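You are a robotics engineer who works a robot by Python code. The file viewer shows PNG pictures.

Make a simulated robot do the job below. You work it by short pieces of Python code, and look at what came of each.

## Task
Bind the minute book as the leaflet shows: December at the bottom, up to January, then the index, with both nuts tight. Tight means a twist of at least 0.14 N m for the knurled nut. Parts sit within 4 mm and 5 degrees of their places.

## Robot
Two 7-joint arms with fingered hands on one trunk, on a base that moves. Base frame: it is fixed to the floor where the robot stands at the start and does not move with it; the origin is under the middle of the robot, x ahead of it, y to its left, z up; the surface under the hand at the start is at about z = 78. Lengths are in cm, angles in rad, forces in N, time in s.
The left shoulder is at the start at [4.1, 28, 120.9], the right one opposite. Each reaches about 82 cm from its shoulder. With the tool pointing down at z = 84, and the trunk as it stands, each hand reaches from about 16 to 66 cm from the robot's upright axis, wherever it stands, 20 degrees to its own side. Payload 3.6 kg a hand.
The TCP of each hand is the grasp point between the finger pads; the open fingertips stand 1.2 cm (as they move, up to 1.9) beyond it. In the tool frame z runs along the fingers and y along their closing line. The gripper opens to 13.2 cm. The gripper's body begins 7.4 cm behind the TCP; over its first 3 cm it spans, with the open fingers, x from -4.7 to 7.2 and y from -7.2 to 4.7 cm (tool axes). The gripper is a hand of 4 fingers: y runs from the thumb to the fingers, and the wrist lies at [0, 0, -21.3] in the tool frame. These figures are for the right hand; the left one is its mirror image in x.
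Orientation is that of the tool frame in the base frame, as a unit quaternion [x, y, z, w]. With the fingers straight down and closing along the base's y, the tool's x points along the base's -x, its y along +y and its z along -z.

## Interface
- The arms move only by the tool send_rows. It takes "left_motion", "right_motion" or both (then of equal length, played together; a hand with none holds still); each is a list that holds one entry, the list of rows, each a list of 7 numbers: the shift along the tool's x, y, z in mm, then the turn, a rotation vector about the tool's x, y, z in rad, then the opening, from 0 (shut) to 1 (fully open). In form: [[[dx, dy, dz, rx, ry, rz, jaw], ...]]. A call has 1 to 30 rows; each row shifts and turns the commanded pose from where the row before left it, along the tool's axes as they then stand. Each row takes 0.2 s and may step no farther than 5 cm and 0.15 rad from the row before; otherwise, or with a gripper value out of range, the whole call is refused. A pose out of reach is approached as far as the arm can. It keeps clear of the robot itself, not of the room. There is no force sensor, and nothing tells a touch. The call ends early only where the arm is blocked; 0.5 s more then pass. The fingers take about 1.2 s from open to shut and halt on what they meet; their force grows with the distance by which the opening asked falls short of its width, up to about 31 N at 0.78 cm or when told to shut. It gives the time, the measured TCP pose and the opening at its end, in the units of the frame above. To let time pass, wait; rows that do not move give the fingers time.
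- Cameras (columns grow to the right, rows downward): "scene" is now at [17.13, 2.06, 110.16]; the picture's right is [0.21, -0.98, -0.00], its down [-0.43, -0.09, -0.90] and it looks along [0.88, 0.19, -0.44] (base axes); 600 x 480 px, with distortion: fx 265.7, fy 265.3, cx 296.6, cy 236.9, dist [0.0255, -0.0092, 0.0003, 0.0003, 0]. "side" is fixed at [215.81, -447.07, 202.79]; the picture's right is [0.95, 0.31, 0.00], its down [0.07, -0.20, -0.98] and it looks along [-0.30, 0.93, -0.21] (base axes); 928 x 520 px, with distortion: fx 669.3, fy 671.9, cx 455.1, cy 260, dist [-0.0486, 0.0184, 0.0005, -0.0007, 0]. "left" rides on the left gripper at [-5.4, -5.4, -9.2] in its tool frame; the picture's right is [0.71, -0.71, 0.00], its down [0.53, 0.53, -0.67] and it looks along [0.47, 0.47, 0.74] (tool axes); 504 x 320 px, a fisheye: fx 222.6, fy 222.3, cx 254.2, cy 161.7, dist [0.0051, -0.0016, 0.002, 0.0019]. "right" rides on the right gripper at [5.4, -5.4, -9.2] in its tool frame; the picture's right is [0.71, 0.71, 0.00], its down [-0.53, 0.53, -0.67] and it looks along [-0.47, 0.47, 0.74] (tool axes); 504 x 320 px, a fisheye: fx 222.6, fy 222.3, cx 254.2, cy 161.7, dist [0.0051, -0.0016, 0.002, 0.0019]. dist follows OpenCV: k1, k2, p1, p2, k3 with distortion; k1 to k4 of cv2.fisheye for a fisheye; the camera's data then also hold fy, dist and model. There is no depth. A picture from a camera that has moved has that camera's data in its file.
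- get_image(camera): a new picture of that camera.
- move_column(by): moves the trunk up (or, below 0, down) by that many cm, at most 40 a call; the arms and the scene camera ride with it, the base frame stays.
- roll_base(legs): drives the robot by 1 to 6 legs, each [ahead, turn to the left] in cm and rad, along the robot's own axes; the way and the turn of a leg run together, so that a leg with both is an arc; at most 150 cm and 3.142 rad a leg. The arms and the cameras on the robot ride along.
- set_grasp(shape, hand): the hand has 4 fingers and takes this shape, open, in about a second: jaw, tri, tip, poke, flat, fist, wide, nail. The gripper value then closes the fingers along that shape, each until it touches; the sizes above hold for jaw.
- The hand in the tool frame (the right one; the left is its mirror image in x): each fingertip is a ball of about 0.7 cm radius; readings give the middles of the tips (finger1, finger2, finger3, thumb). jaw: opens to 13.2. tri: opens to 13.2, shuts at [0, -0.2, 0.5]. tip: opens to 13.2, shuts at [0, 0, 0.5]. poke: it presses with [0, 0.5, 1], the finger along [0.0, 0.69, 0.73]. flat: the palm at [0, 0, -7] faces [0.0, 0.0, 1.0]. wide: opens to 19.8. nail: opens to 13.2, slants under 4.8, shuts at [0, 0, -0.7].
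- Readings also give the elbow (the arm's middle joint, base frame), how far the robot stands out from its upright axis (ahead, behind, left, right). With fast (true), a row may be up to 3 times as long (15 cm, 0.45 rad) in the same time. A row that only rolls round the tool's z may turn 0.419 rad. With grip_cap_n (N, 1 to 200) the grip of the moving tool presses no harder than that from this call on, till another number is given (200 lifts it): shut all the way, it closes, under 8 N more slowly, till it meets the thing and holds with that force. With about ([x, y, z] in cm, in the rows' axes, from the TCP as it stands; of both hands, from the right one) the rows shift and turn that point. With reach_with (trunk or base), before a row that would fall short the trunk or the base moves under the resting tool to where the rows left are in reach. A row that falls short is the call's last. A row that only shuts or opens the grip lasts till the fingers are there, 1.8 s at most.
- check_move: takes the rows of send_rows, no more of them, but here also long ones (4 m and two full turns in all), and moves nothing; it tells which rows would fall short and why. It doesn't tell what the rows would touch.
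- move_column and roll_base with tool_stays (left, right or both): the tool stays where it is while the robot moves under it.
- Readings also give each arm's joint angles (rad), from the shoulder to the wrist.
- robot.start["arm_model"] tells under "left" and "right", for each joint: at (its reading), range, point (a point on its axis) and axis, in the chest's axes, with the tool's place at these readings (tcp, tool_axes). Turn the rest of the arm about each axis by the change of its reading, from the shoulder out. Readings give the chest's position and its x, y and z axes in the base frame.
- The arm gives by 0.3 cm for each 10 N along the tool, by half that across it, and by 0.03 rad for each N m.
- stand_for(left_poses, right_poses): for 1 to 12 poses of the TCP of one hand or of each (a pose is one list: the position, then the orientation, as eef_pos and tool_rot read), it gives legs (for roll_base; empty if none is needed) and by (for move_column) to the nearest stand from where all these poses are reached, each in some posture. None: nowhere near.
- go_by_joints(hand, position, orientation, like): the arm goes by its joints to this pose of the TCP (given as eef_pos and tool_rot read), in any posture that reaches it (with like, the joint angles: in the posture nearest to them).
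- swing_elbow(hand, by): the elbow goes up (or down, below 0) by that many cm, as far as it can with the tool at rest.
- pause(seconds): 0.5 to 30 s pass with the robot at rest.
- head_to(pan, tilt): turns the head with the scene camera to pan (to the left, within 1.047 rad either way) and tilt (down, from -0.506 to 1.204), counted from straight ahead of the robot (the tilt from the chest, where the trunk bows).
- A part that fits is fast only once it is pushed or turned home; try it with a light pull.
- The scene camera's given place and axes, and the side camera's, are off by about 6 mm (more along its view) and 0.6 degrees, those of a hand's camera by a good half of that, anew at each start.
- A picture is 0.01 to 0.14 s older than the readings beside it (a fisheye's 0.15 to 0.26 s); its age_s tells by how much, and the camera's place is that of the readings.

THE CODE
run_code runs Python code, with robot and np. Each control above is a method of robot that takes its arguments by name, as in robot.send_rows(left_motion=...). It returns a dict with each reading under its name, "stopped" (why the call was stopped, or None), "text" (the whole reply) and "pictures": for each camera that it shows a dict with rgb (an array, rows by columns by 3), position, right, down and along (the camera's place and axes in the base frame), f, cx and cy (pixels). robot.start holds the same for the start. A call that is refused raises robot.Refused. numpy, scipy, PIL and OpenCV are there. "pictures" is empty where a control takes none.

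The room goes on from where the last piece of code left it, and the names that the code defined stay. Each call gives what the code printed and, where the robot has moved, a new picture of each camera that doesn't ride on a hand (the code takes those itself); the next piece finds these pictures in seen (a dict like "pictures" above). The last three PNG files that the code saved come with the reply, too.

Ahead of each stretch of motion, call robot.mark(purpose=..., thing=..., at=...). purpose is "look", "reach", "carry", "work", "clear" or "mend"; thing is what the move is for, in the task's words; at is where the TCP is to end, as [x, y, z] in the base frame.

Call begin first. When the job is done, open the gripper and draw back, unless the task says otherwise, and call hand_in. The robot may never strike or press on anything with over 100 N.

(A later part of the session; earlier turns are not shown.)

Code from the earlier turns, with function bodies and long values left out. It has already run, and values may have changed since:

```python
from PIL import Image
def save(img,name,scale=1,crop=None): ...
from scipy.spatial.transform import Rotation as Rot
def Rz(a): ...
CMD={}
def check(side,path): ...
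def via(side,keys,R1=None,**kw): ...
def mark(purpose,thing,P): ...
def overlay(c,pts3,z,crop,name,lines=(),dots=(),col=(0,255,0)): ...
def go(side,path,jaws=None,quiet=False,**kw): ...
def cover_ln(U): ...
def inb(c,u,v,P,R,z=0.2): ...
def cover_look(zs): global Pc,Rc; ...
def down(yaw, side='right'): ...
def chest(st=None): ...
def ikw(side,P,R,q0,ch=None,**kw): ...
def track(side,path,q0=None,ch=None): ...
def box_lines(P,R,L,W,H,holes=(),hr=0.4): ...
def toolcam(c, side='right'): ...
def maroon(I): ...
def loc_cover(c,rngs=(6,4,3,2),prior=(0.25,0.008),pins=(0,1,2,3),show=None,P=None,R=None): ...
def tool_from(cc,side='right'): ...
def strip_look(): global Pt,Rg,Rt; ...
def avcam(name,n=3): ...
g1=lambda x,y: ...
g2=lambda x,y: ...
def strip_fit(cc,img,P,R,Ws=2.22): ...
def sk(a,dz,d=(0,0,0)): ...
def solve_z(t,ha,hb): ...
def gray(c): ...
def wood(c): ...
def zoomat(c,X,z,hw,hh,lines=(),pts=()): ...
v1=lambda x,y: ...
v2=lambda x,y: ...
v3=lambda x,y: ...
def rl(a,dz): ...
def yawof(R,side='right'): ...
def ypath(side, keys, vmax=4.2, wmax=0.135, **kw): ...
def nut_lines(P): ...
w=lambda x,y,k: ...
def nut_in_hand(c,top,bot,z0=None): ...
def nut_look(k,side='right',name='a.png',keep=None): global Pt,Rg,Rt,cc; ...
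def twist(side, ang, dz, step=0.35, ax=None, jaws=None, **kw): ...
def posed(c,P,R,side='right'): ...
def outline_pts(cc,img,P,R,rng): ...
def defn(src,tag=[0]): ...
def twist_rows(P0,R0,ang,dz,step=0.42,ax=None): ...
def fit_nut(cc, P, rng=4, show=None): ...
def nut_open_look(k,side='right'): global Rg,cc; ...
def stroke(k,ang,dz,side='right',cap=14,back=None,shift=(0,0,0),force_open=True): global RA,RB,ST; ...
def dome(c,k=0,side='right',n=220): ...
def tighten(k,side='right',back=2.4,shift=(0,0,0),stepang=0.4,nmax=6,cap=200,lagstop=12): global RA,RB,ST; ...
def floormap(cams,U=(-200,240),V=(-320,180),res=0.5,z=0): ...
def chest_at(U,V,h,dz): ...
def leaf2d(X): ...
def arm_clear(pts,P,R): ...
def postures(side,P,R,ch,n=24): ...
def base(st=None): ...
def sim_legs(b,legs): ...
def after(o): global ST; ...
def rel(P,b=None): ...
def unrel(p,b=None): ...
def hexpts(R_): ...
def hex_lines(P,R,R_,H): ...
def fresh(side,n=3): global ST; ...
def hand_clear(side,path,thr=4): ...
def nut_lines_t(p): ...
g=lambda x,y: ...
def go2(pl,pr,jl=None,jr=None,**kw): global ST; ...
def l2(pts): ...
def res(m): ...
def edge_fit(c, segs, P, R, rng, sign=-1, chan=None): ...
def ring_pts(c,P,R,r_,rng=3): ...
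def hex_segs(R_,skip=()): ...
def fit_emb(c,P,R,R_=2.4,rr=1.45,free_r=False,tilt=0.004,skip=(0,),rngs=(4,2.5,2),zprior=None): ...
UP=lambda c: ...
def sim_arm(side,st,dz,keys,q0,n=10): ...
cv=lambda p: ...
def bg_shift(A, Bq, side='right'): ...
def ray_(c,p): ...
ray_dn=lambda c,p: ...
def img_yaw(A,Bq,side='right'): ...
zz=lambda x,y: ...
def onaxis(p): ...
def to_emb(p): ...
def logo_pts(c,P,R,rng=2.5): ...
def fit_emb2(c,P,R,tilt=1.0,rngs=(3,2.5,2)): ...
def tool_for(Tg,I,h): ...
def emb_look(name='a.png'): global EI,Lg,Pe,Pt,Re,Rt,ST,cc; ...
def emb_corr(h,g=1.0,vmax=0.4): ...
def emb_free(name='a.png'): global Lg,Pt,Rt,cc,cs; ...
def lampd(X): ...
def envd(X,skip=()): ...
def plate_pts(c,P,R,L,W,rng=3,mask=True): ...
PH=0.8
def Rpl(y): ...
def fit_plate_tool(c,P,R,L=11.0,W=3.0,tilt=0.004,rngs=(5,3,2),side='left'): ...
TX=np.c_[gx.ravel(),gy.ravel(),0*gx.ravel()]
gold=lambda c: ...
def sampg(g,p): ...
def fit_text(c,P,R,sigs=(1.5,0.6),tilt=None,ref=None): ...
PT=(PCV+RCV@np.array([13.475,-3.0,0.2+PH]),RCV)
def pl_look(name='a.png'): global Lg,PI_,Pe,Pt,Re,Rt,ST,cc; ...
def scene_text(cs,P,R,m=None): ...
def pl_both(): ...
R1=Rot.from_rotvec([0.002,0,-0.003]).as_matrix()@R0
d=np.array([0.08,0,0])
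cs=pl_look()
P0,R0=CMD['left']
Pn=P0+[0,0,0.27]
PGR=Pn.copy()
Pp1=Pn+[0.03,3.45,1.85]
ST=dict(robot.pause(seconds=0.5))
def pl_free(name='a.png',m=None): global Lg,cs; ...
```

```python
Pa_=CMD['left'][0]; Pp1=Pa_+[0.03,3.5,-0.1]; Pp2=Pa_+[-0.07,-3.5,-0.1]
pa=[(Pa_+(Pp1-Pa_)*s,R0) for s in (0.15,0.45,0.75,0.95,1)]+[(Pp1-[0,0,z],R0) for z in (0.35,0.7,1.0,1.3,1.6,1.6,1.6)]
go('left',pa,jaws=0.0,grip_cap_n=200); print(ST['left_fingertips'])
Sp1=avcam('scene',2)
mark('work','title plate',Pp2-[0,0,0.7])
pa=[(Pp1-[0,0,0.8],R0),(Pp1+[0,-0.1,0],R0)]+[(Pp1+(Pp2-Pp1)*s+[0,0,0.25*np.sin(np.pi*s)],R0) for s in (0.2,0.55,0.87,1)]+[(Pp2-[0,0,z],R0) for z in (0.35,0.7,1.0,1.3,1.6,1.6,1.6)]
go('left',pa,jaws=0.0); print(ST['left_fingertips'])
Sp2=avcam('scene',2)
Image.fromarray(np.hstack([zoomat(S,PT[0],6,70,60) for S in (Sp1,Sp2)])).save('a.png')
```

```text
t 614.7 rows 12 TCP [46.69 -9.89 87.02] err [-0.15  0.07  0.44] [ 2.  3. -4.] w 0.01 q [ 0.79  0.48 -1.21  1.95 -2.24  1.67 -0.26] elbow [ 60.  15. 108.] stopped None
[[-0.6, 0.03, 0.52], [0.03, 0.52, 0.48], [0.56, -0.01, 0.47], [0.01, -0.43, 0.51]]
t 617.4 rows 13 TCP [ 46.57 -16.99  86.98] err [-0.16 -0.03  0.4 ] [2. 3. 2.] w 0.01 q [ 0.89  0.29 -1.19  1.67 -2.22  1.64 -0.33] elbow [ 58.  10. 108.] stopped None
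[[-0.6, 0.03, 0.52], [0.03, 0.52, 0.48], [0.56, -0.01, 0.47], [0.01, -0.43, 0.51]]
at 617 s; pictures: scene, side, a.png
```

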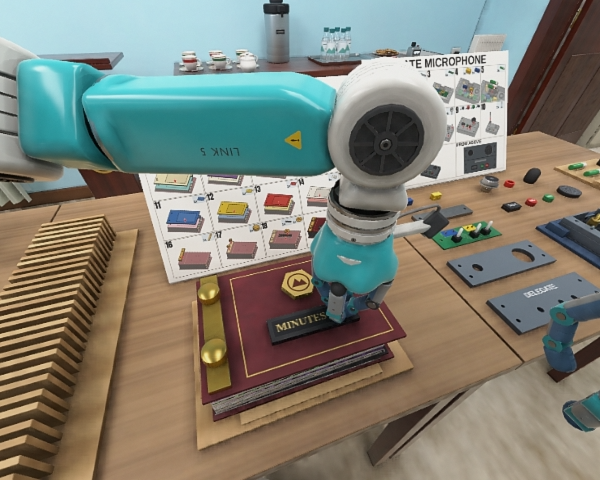

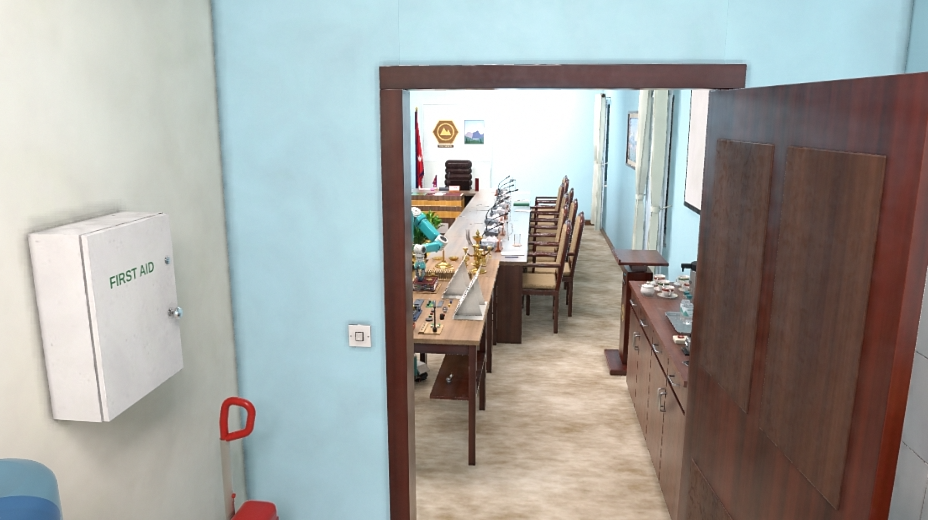

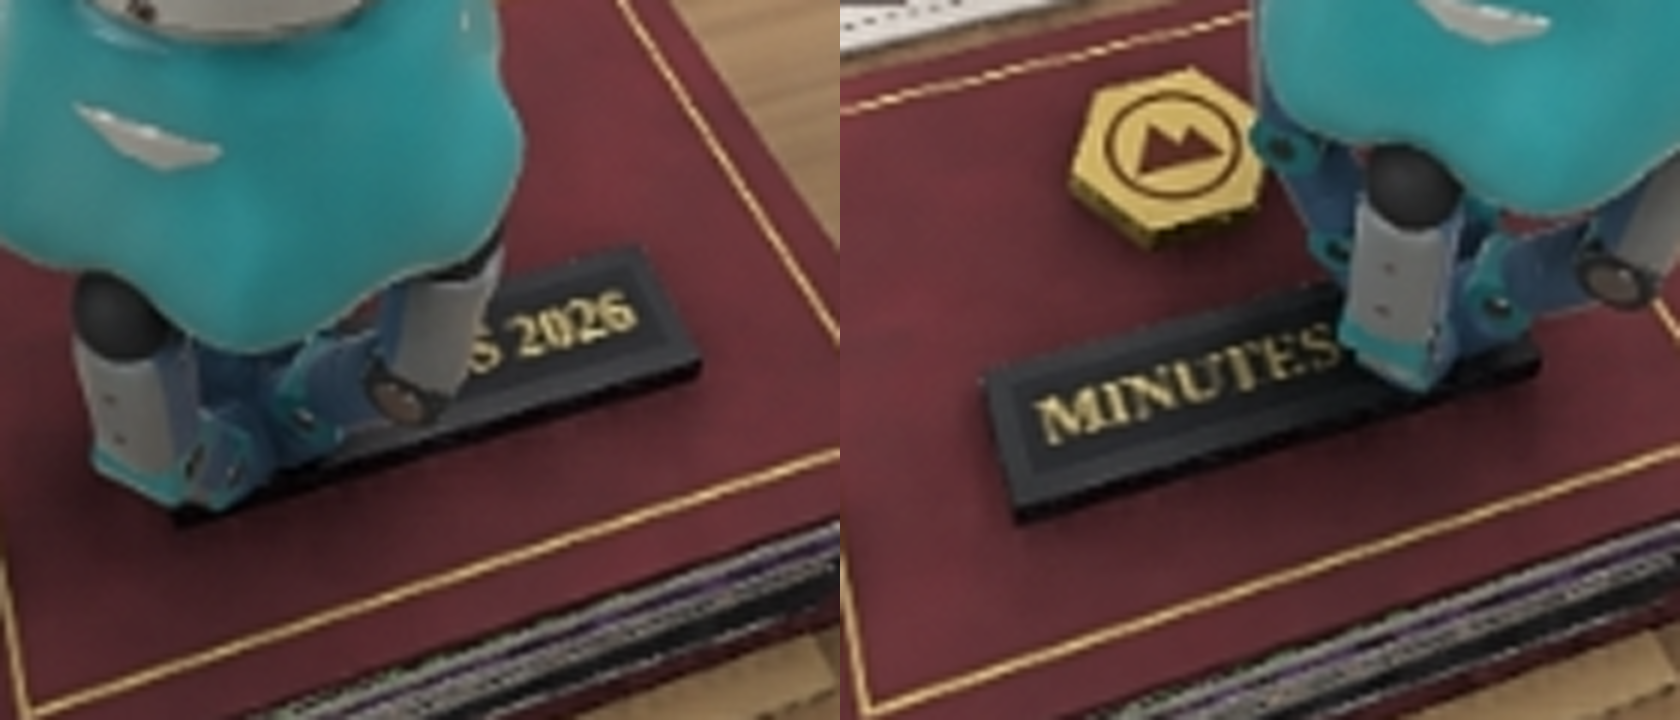

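```python
Pc_=CMD['left'][0]; Pg=PGR+[0.03,0.03,0.12]
pa=[(Pc_-[0,0,0.3],R0),(Pc_-[0,0,0.3],R0),(Pp2-[0,0,0.9],R0),(Pp2+[0,0.1,0.2],R0)]+[(Pp2+(Pg+[0,0,1.9]-Pp2)*s+[0,0,0.1],R0) for s in (0.3,0.65,0.9,1)]+[(Pg+[0,0,z],R0) for z in (1.2,0.5,0)]
go('left',pa,jaws=[0,0,0,0]+[0.43]*7)
go('left',[(Pg,R0)],jaws=0.25,grip_cap_n=4)
cs=pl_look('b.png'); pl_both()
go('left',[(Pg+[0,0,z],R0) for z in (0.15,0.3,0.42)],jaws=0.25)
cs=pl_look(); pl_both()
```

```text
t 620.0 rows 11 TCP [ 46.97 -13.41  86.32] err [ 0.14  0.02 -0.18] [2. 3. 0.] w 5.56 q [ 0.83  0.38 -1.2   1.81 -2.24  1.65 -0.3 ] elbow [ 59.  13. 107.] stopped None
t 620.9 rows 1 TCP [ 46.99 -13.39  86.31] err [ 0.15  0.04 -0.19] [2. 3. 0.] w 4.44 q [ 0.83  0.38 -1.2   1.81 -2.24  1.65 -0.3 ] elbow [ 59.  13. 107.] stopped None
loc: pts 85 rms 0.32 pins [] shift [ 0.22  0.01 -0.39] rot [5.6 1.5 8.7]
text rms 0.180 [0.02 0.11 0.31] turn from level (roll,pitch,yaw) [  8. -11. -16.]
tool-cmd [ 0.14  0.06 -0.35] plate - place [-0.    0.15 -0.06] mrad [ -3.3 -10.2 -17.4] [[-2.8, 0.03, 0.47], [0.0, 2.82, 0.47], [2.77, -0.02, 0.54], [0.05, -2.83, 0.48]]
loc: pts 183 rms 0.22 pins [] shift [ 0.1  -0.04  0.06] rot [-1.9  3.6  5.1]
loc: pts 87 rms 0.33 pins [] shift [ 0.33 -0.12 -0.35] rot [6.8 9.5 9.9]
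free fit [ 0.03  0.04 -0.01] [ -2.  -2. -16.] scene [ 0.06 -0.03] 0.27
t 622.5 rows 3 TCP [ 46.96 -13.53  86.75] err [ 0.13 -0.1  -0.17] [-1.  2. -2.] w 4.26 q [ 0.84  0.39 -1.2   1.82 -2.23  1.66 -0.29] elbow [ 59.  13. 108.] stopped None
loc: pts 76 rms 0.31 pins [] shift [ 0.4   0.   -0.26] rot [ 1.8 10.8 13.2]
text rms 0.180 [0.04 0.09 0.81] turn from level (roll,pitch,yaw) [  0.  -8. -19.]
tool-cmd [ 0.21  0.02 -0.25] plate - place [ 0.03  0.12 -0.04] mrad [ -4.6   6.7 -16.3] [[-2.45, 0.01, 0.36], [0.03, 2.61, 0.45], [2.64, -0.06, 0.44], [-0.07, -2.52, 0.56]]
loc: pts 183 rms 0.23 pins [] shift [ 0.13 -0.06  0.06] rot [-3.   3.3  7.3]
loc: pts 79 rms 0.27 pins [] shift [ 0.62 -0.16 -0.19] rot [ 2.5 26.  15.3]
free fit [ 0.09 -0.04  0.05] [ -4.  22. -14.] scene [ 0.07 -0.01] 0.44
at 623 s; pictures: scene, side, b.png, a.png
```

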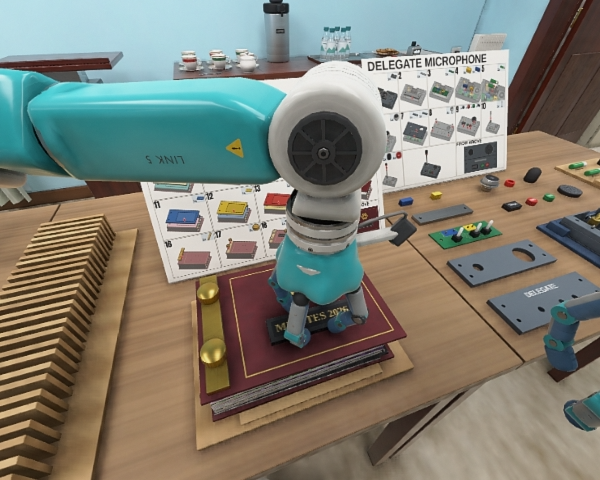

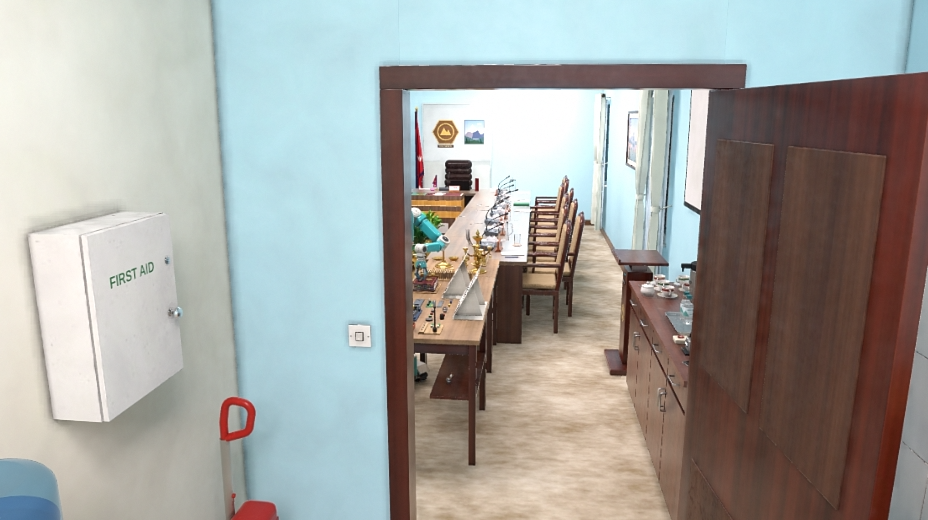

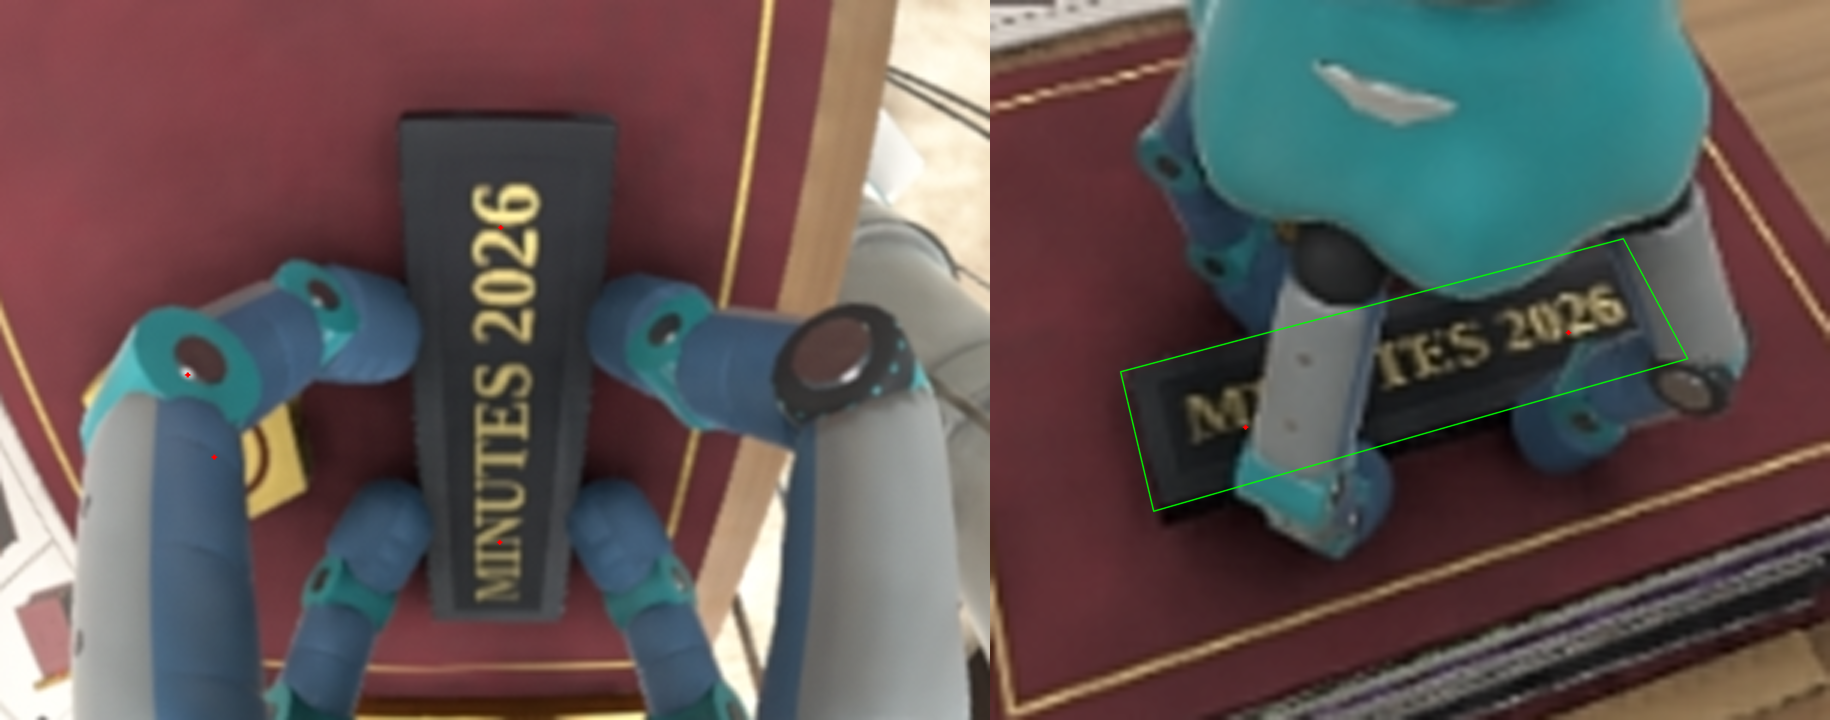

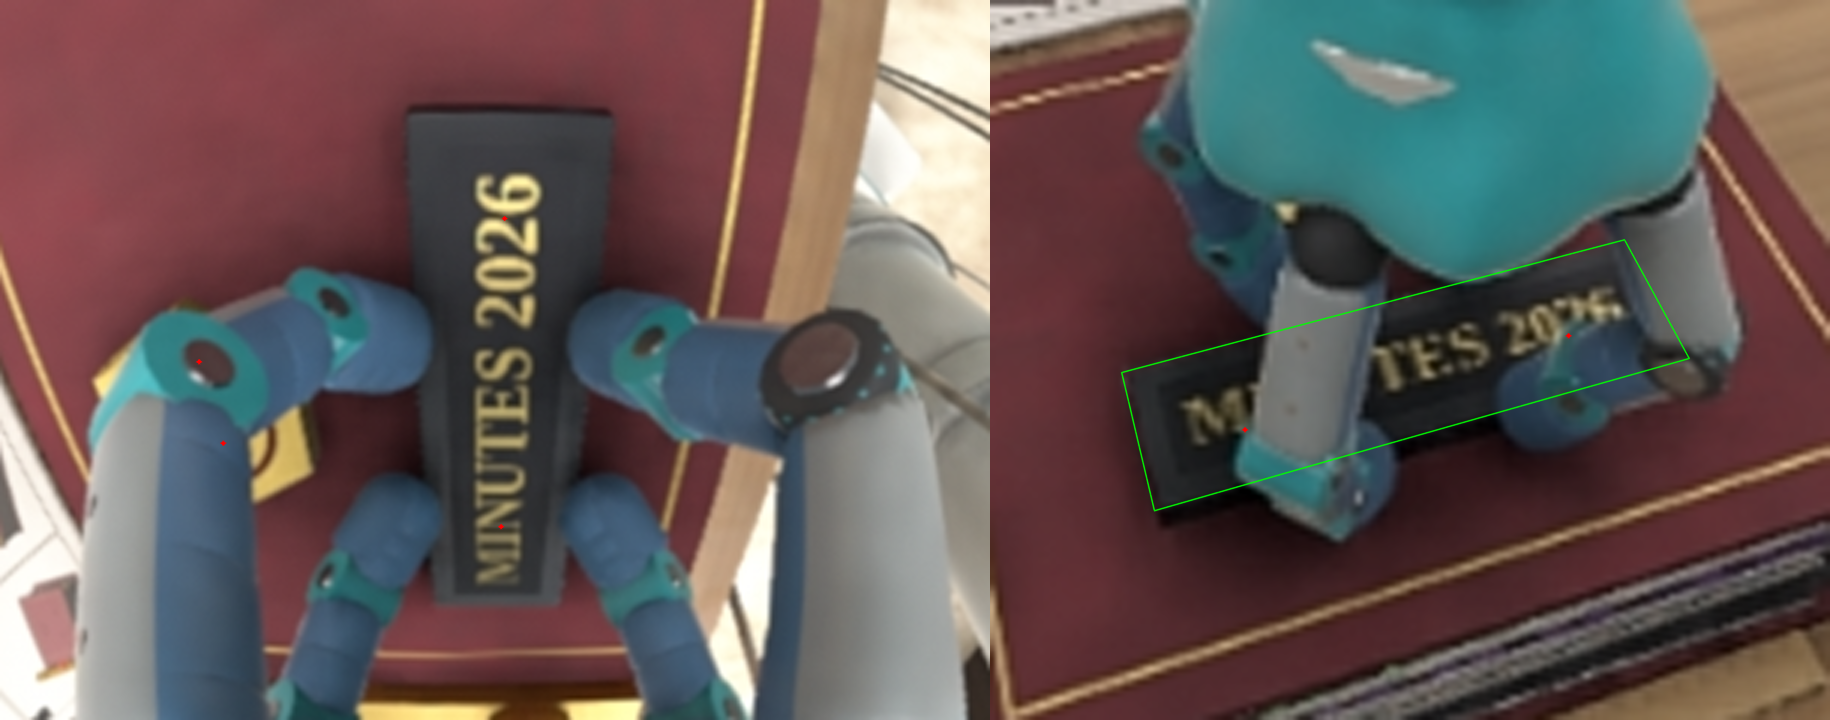

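```python
P0,R0=CMD['left']; Pc=np.array([50,6,99.])
pth=via('left',[(P0+[0,0.2,3.5],0.2),((48,-6,95.5),0.6),(Pc,1)])
print([p.round(1) for p,_ in pth],hand_clear('left',pth,5),track('left',pth)[-1][0].round(2),track('left',pth)[-1][2][3].round(0),check('left',pth)[:80])
Pc=np.array([44,-2,99.])
pth2=via('left',[(P0+[0,0.2,3.5],0.2),(Pc,1)])
print(track('left',pth2)[-1][0].round(2),check('left',pth2)[:80])
```

```text
[array([ 46.8, -13.4,  88.7]), array([ 46.9, -12.6,  91.6]), array([47.4, -9.5, 93.9]), array([48. , -6. , 95.5]), array([48.6, -2.4, 96.9]), array([49.2,  1.3, 98. ]), array([49.7,  4.3, 98.7]), array([50.,  6., 99.])] {'h_stack': 2.7} [ 0.62  0.96 -0.8   2.51 -1.94  1.88 -0.23] [ 63.  31. 113.] left hand would fall short: row 7, 8 (row 7: joint 4, 6 at its end (1 is at the 
[ 0.82  0.59 -1.01  2.44 -1.98  1.98  0.04] every row is in reach
at 623 s; pictures: scene, side
```

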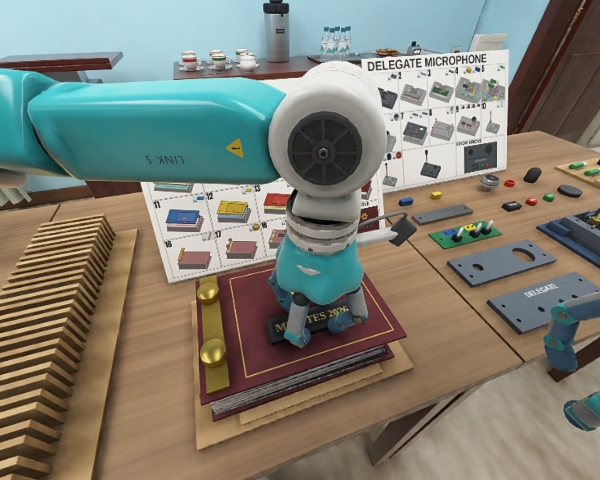

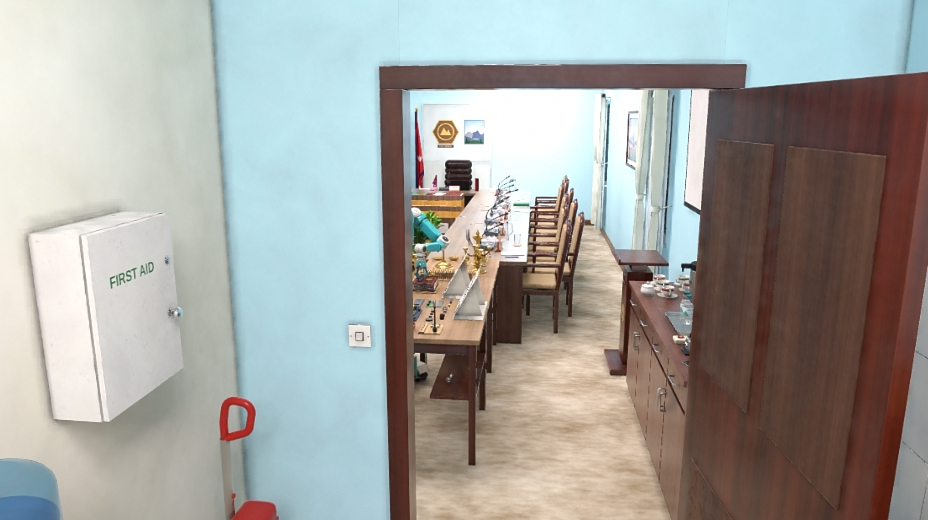

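```python
Pc=np.array([62,12,96.])
pth=via('left',[(P0+[0,0.2,3.5],0.15),((53,-4,94.5),0.5),(Pc,1)])
ck=check('left',pth); print([p.round(1) for p,_ in pth],hand_clear('left',pth,6),track('left',pth)[-1][0].round(2),ck[:80])
if ck.startswith('every'):
    mark('clear','minute book',Pc); n=len(pth)
    go2(pth,[],jl=[0.42,0.5]+list(np.linspace(0.6,1,n-2)),jr=list(np.linspace(0.35,1,n)),grip_cap_n=200)
    ST=dict(robot.pause(seconds=0.5)); SF=avcam('scene',5); cs=loc_cover(SF,pins=(),prior=(0.15,0.004))
    d_,r_=scene_text(cs,PT[0]+[0,0,0.03],PT[1]@Rz(-0.015),m=np.ones(len(TX),bool)); print('plate off',d_.round(2),r_)
    save(SF['rgb'],'a.png',5,(150,210,430,460))
```

```text
[array([ 46.8, -13.4,  88.7]), array([ 47.3, -12.4,  91.6]), array([49.4, -9.4, 93.1]), array([51.6, -6.2, 94.1]), array([53.7, -2.8, 94.7]), array([55.8,  0.6, 95.2]), array([57.7,  4. , 95.6]), array([59.7,  7.6, 95.9]), array([61.2, 10.4, 96. ]), array([62., 12., 96.])] {'h_stack': 2.7} [ 0.5   1.39 -0.77  2.31 -1.86  1.45 -0.74] every row is in reach
left t 625.4 TCP [61.98 12.08 95.91] err [-0.02  0.08 -0.09] [-4. -0. -2.] w 13.04 q [ 0.61  1.44 -0.92  2.32 -1.85  1.37 -0.72] elbow [ 62.  40. 124.] None
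right t 625.4 TCP [ 30.44 -29.72  92.83] err [0.03 0.01 0.09] [0. 0. 0.] w 13.19 q [ 0.84  0.82 -1.18  2.27  1.07 -1.64  0.83] elbow [ 10. -51. 114.] None
loc: pts 213 rms 0.20 pins [] shift [ 0.22 -0.14 -0.  ] rot [-3.6  4.5  9.6]
plate off [0.02 0.  ] 0.29918539662879545
at 626 s; pictures: scene, side, a.png
```

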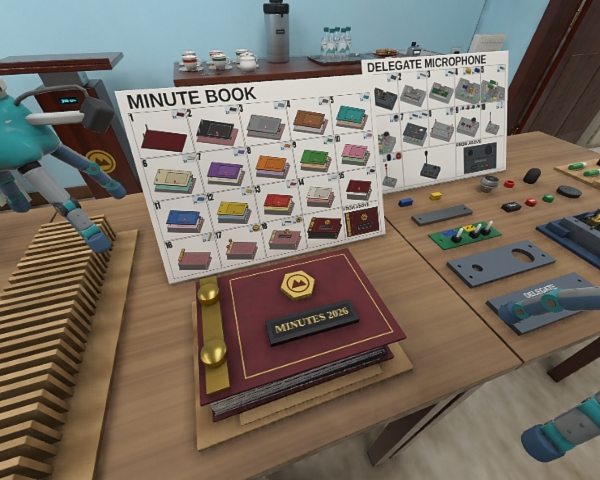

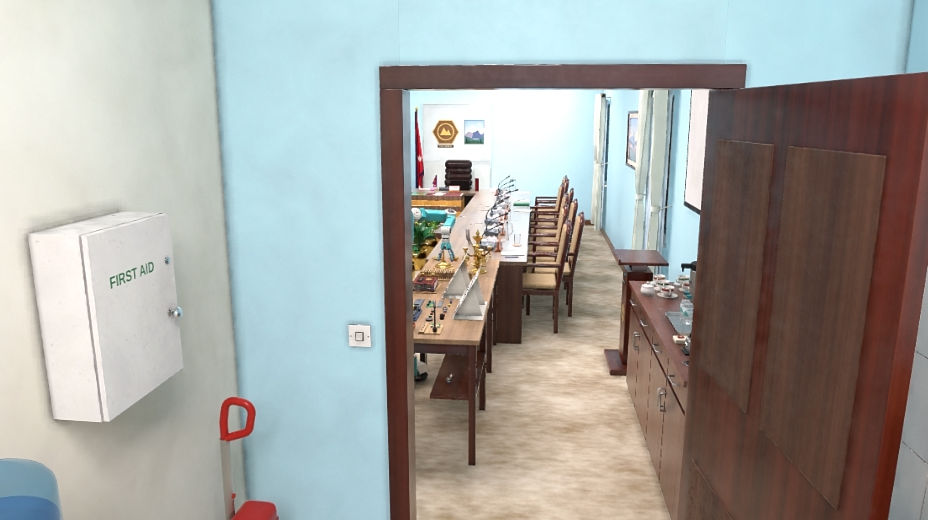

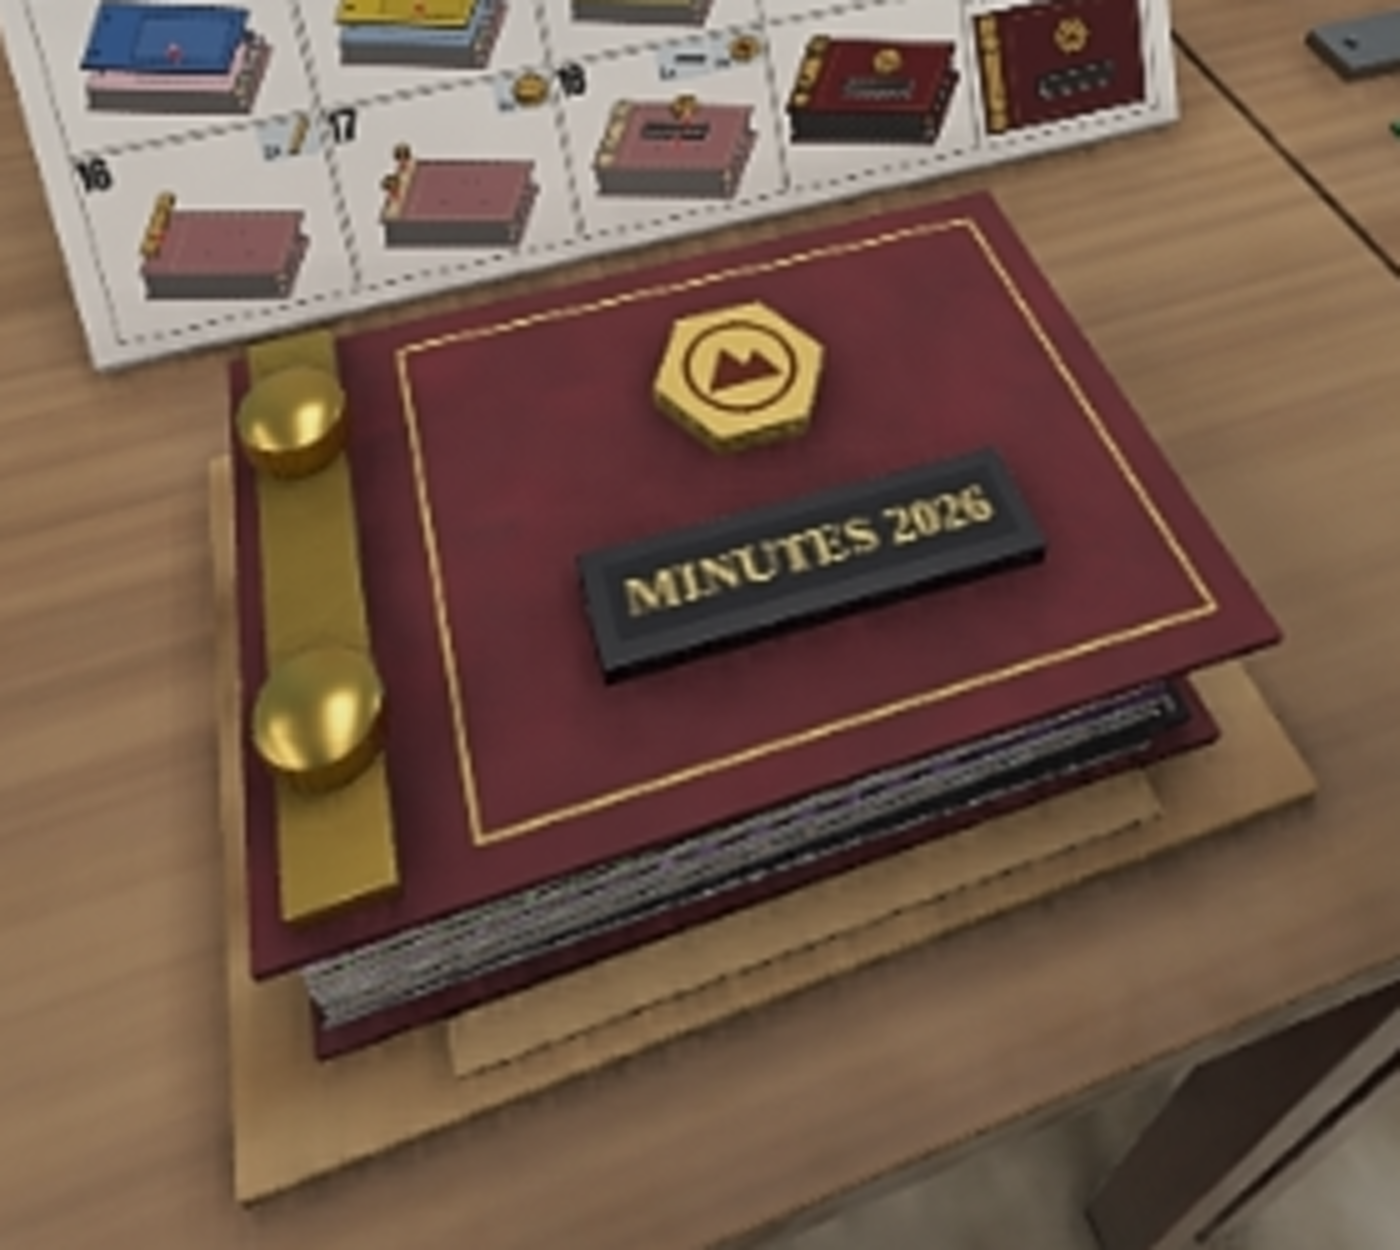

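Request:
hand_in()

```text
Handed in.
```

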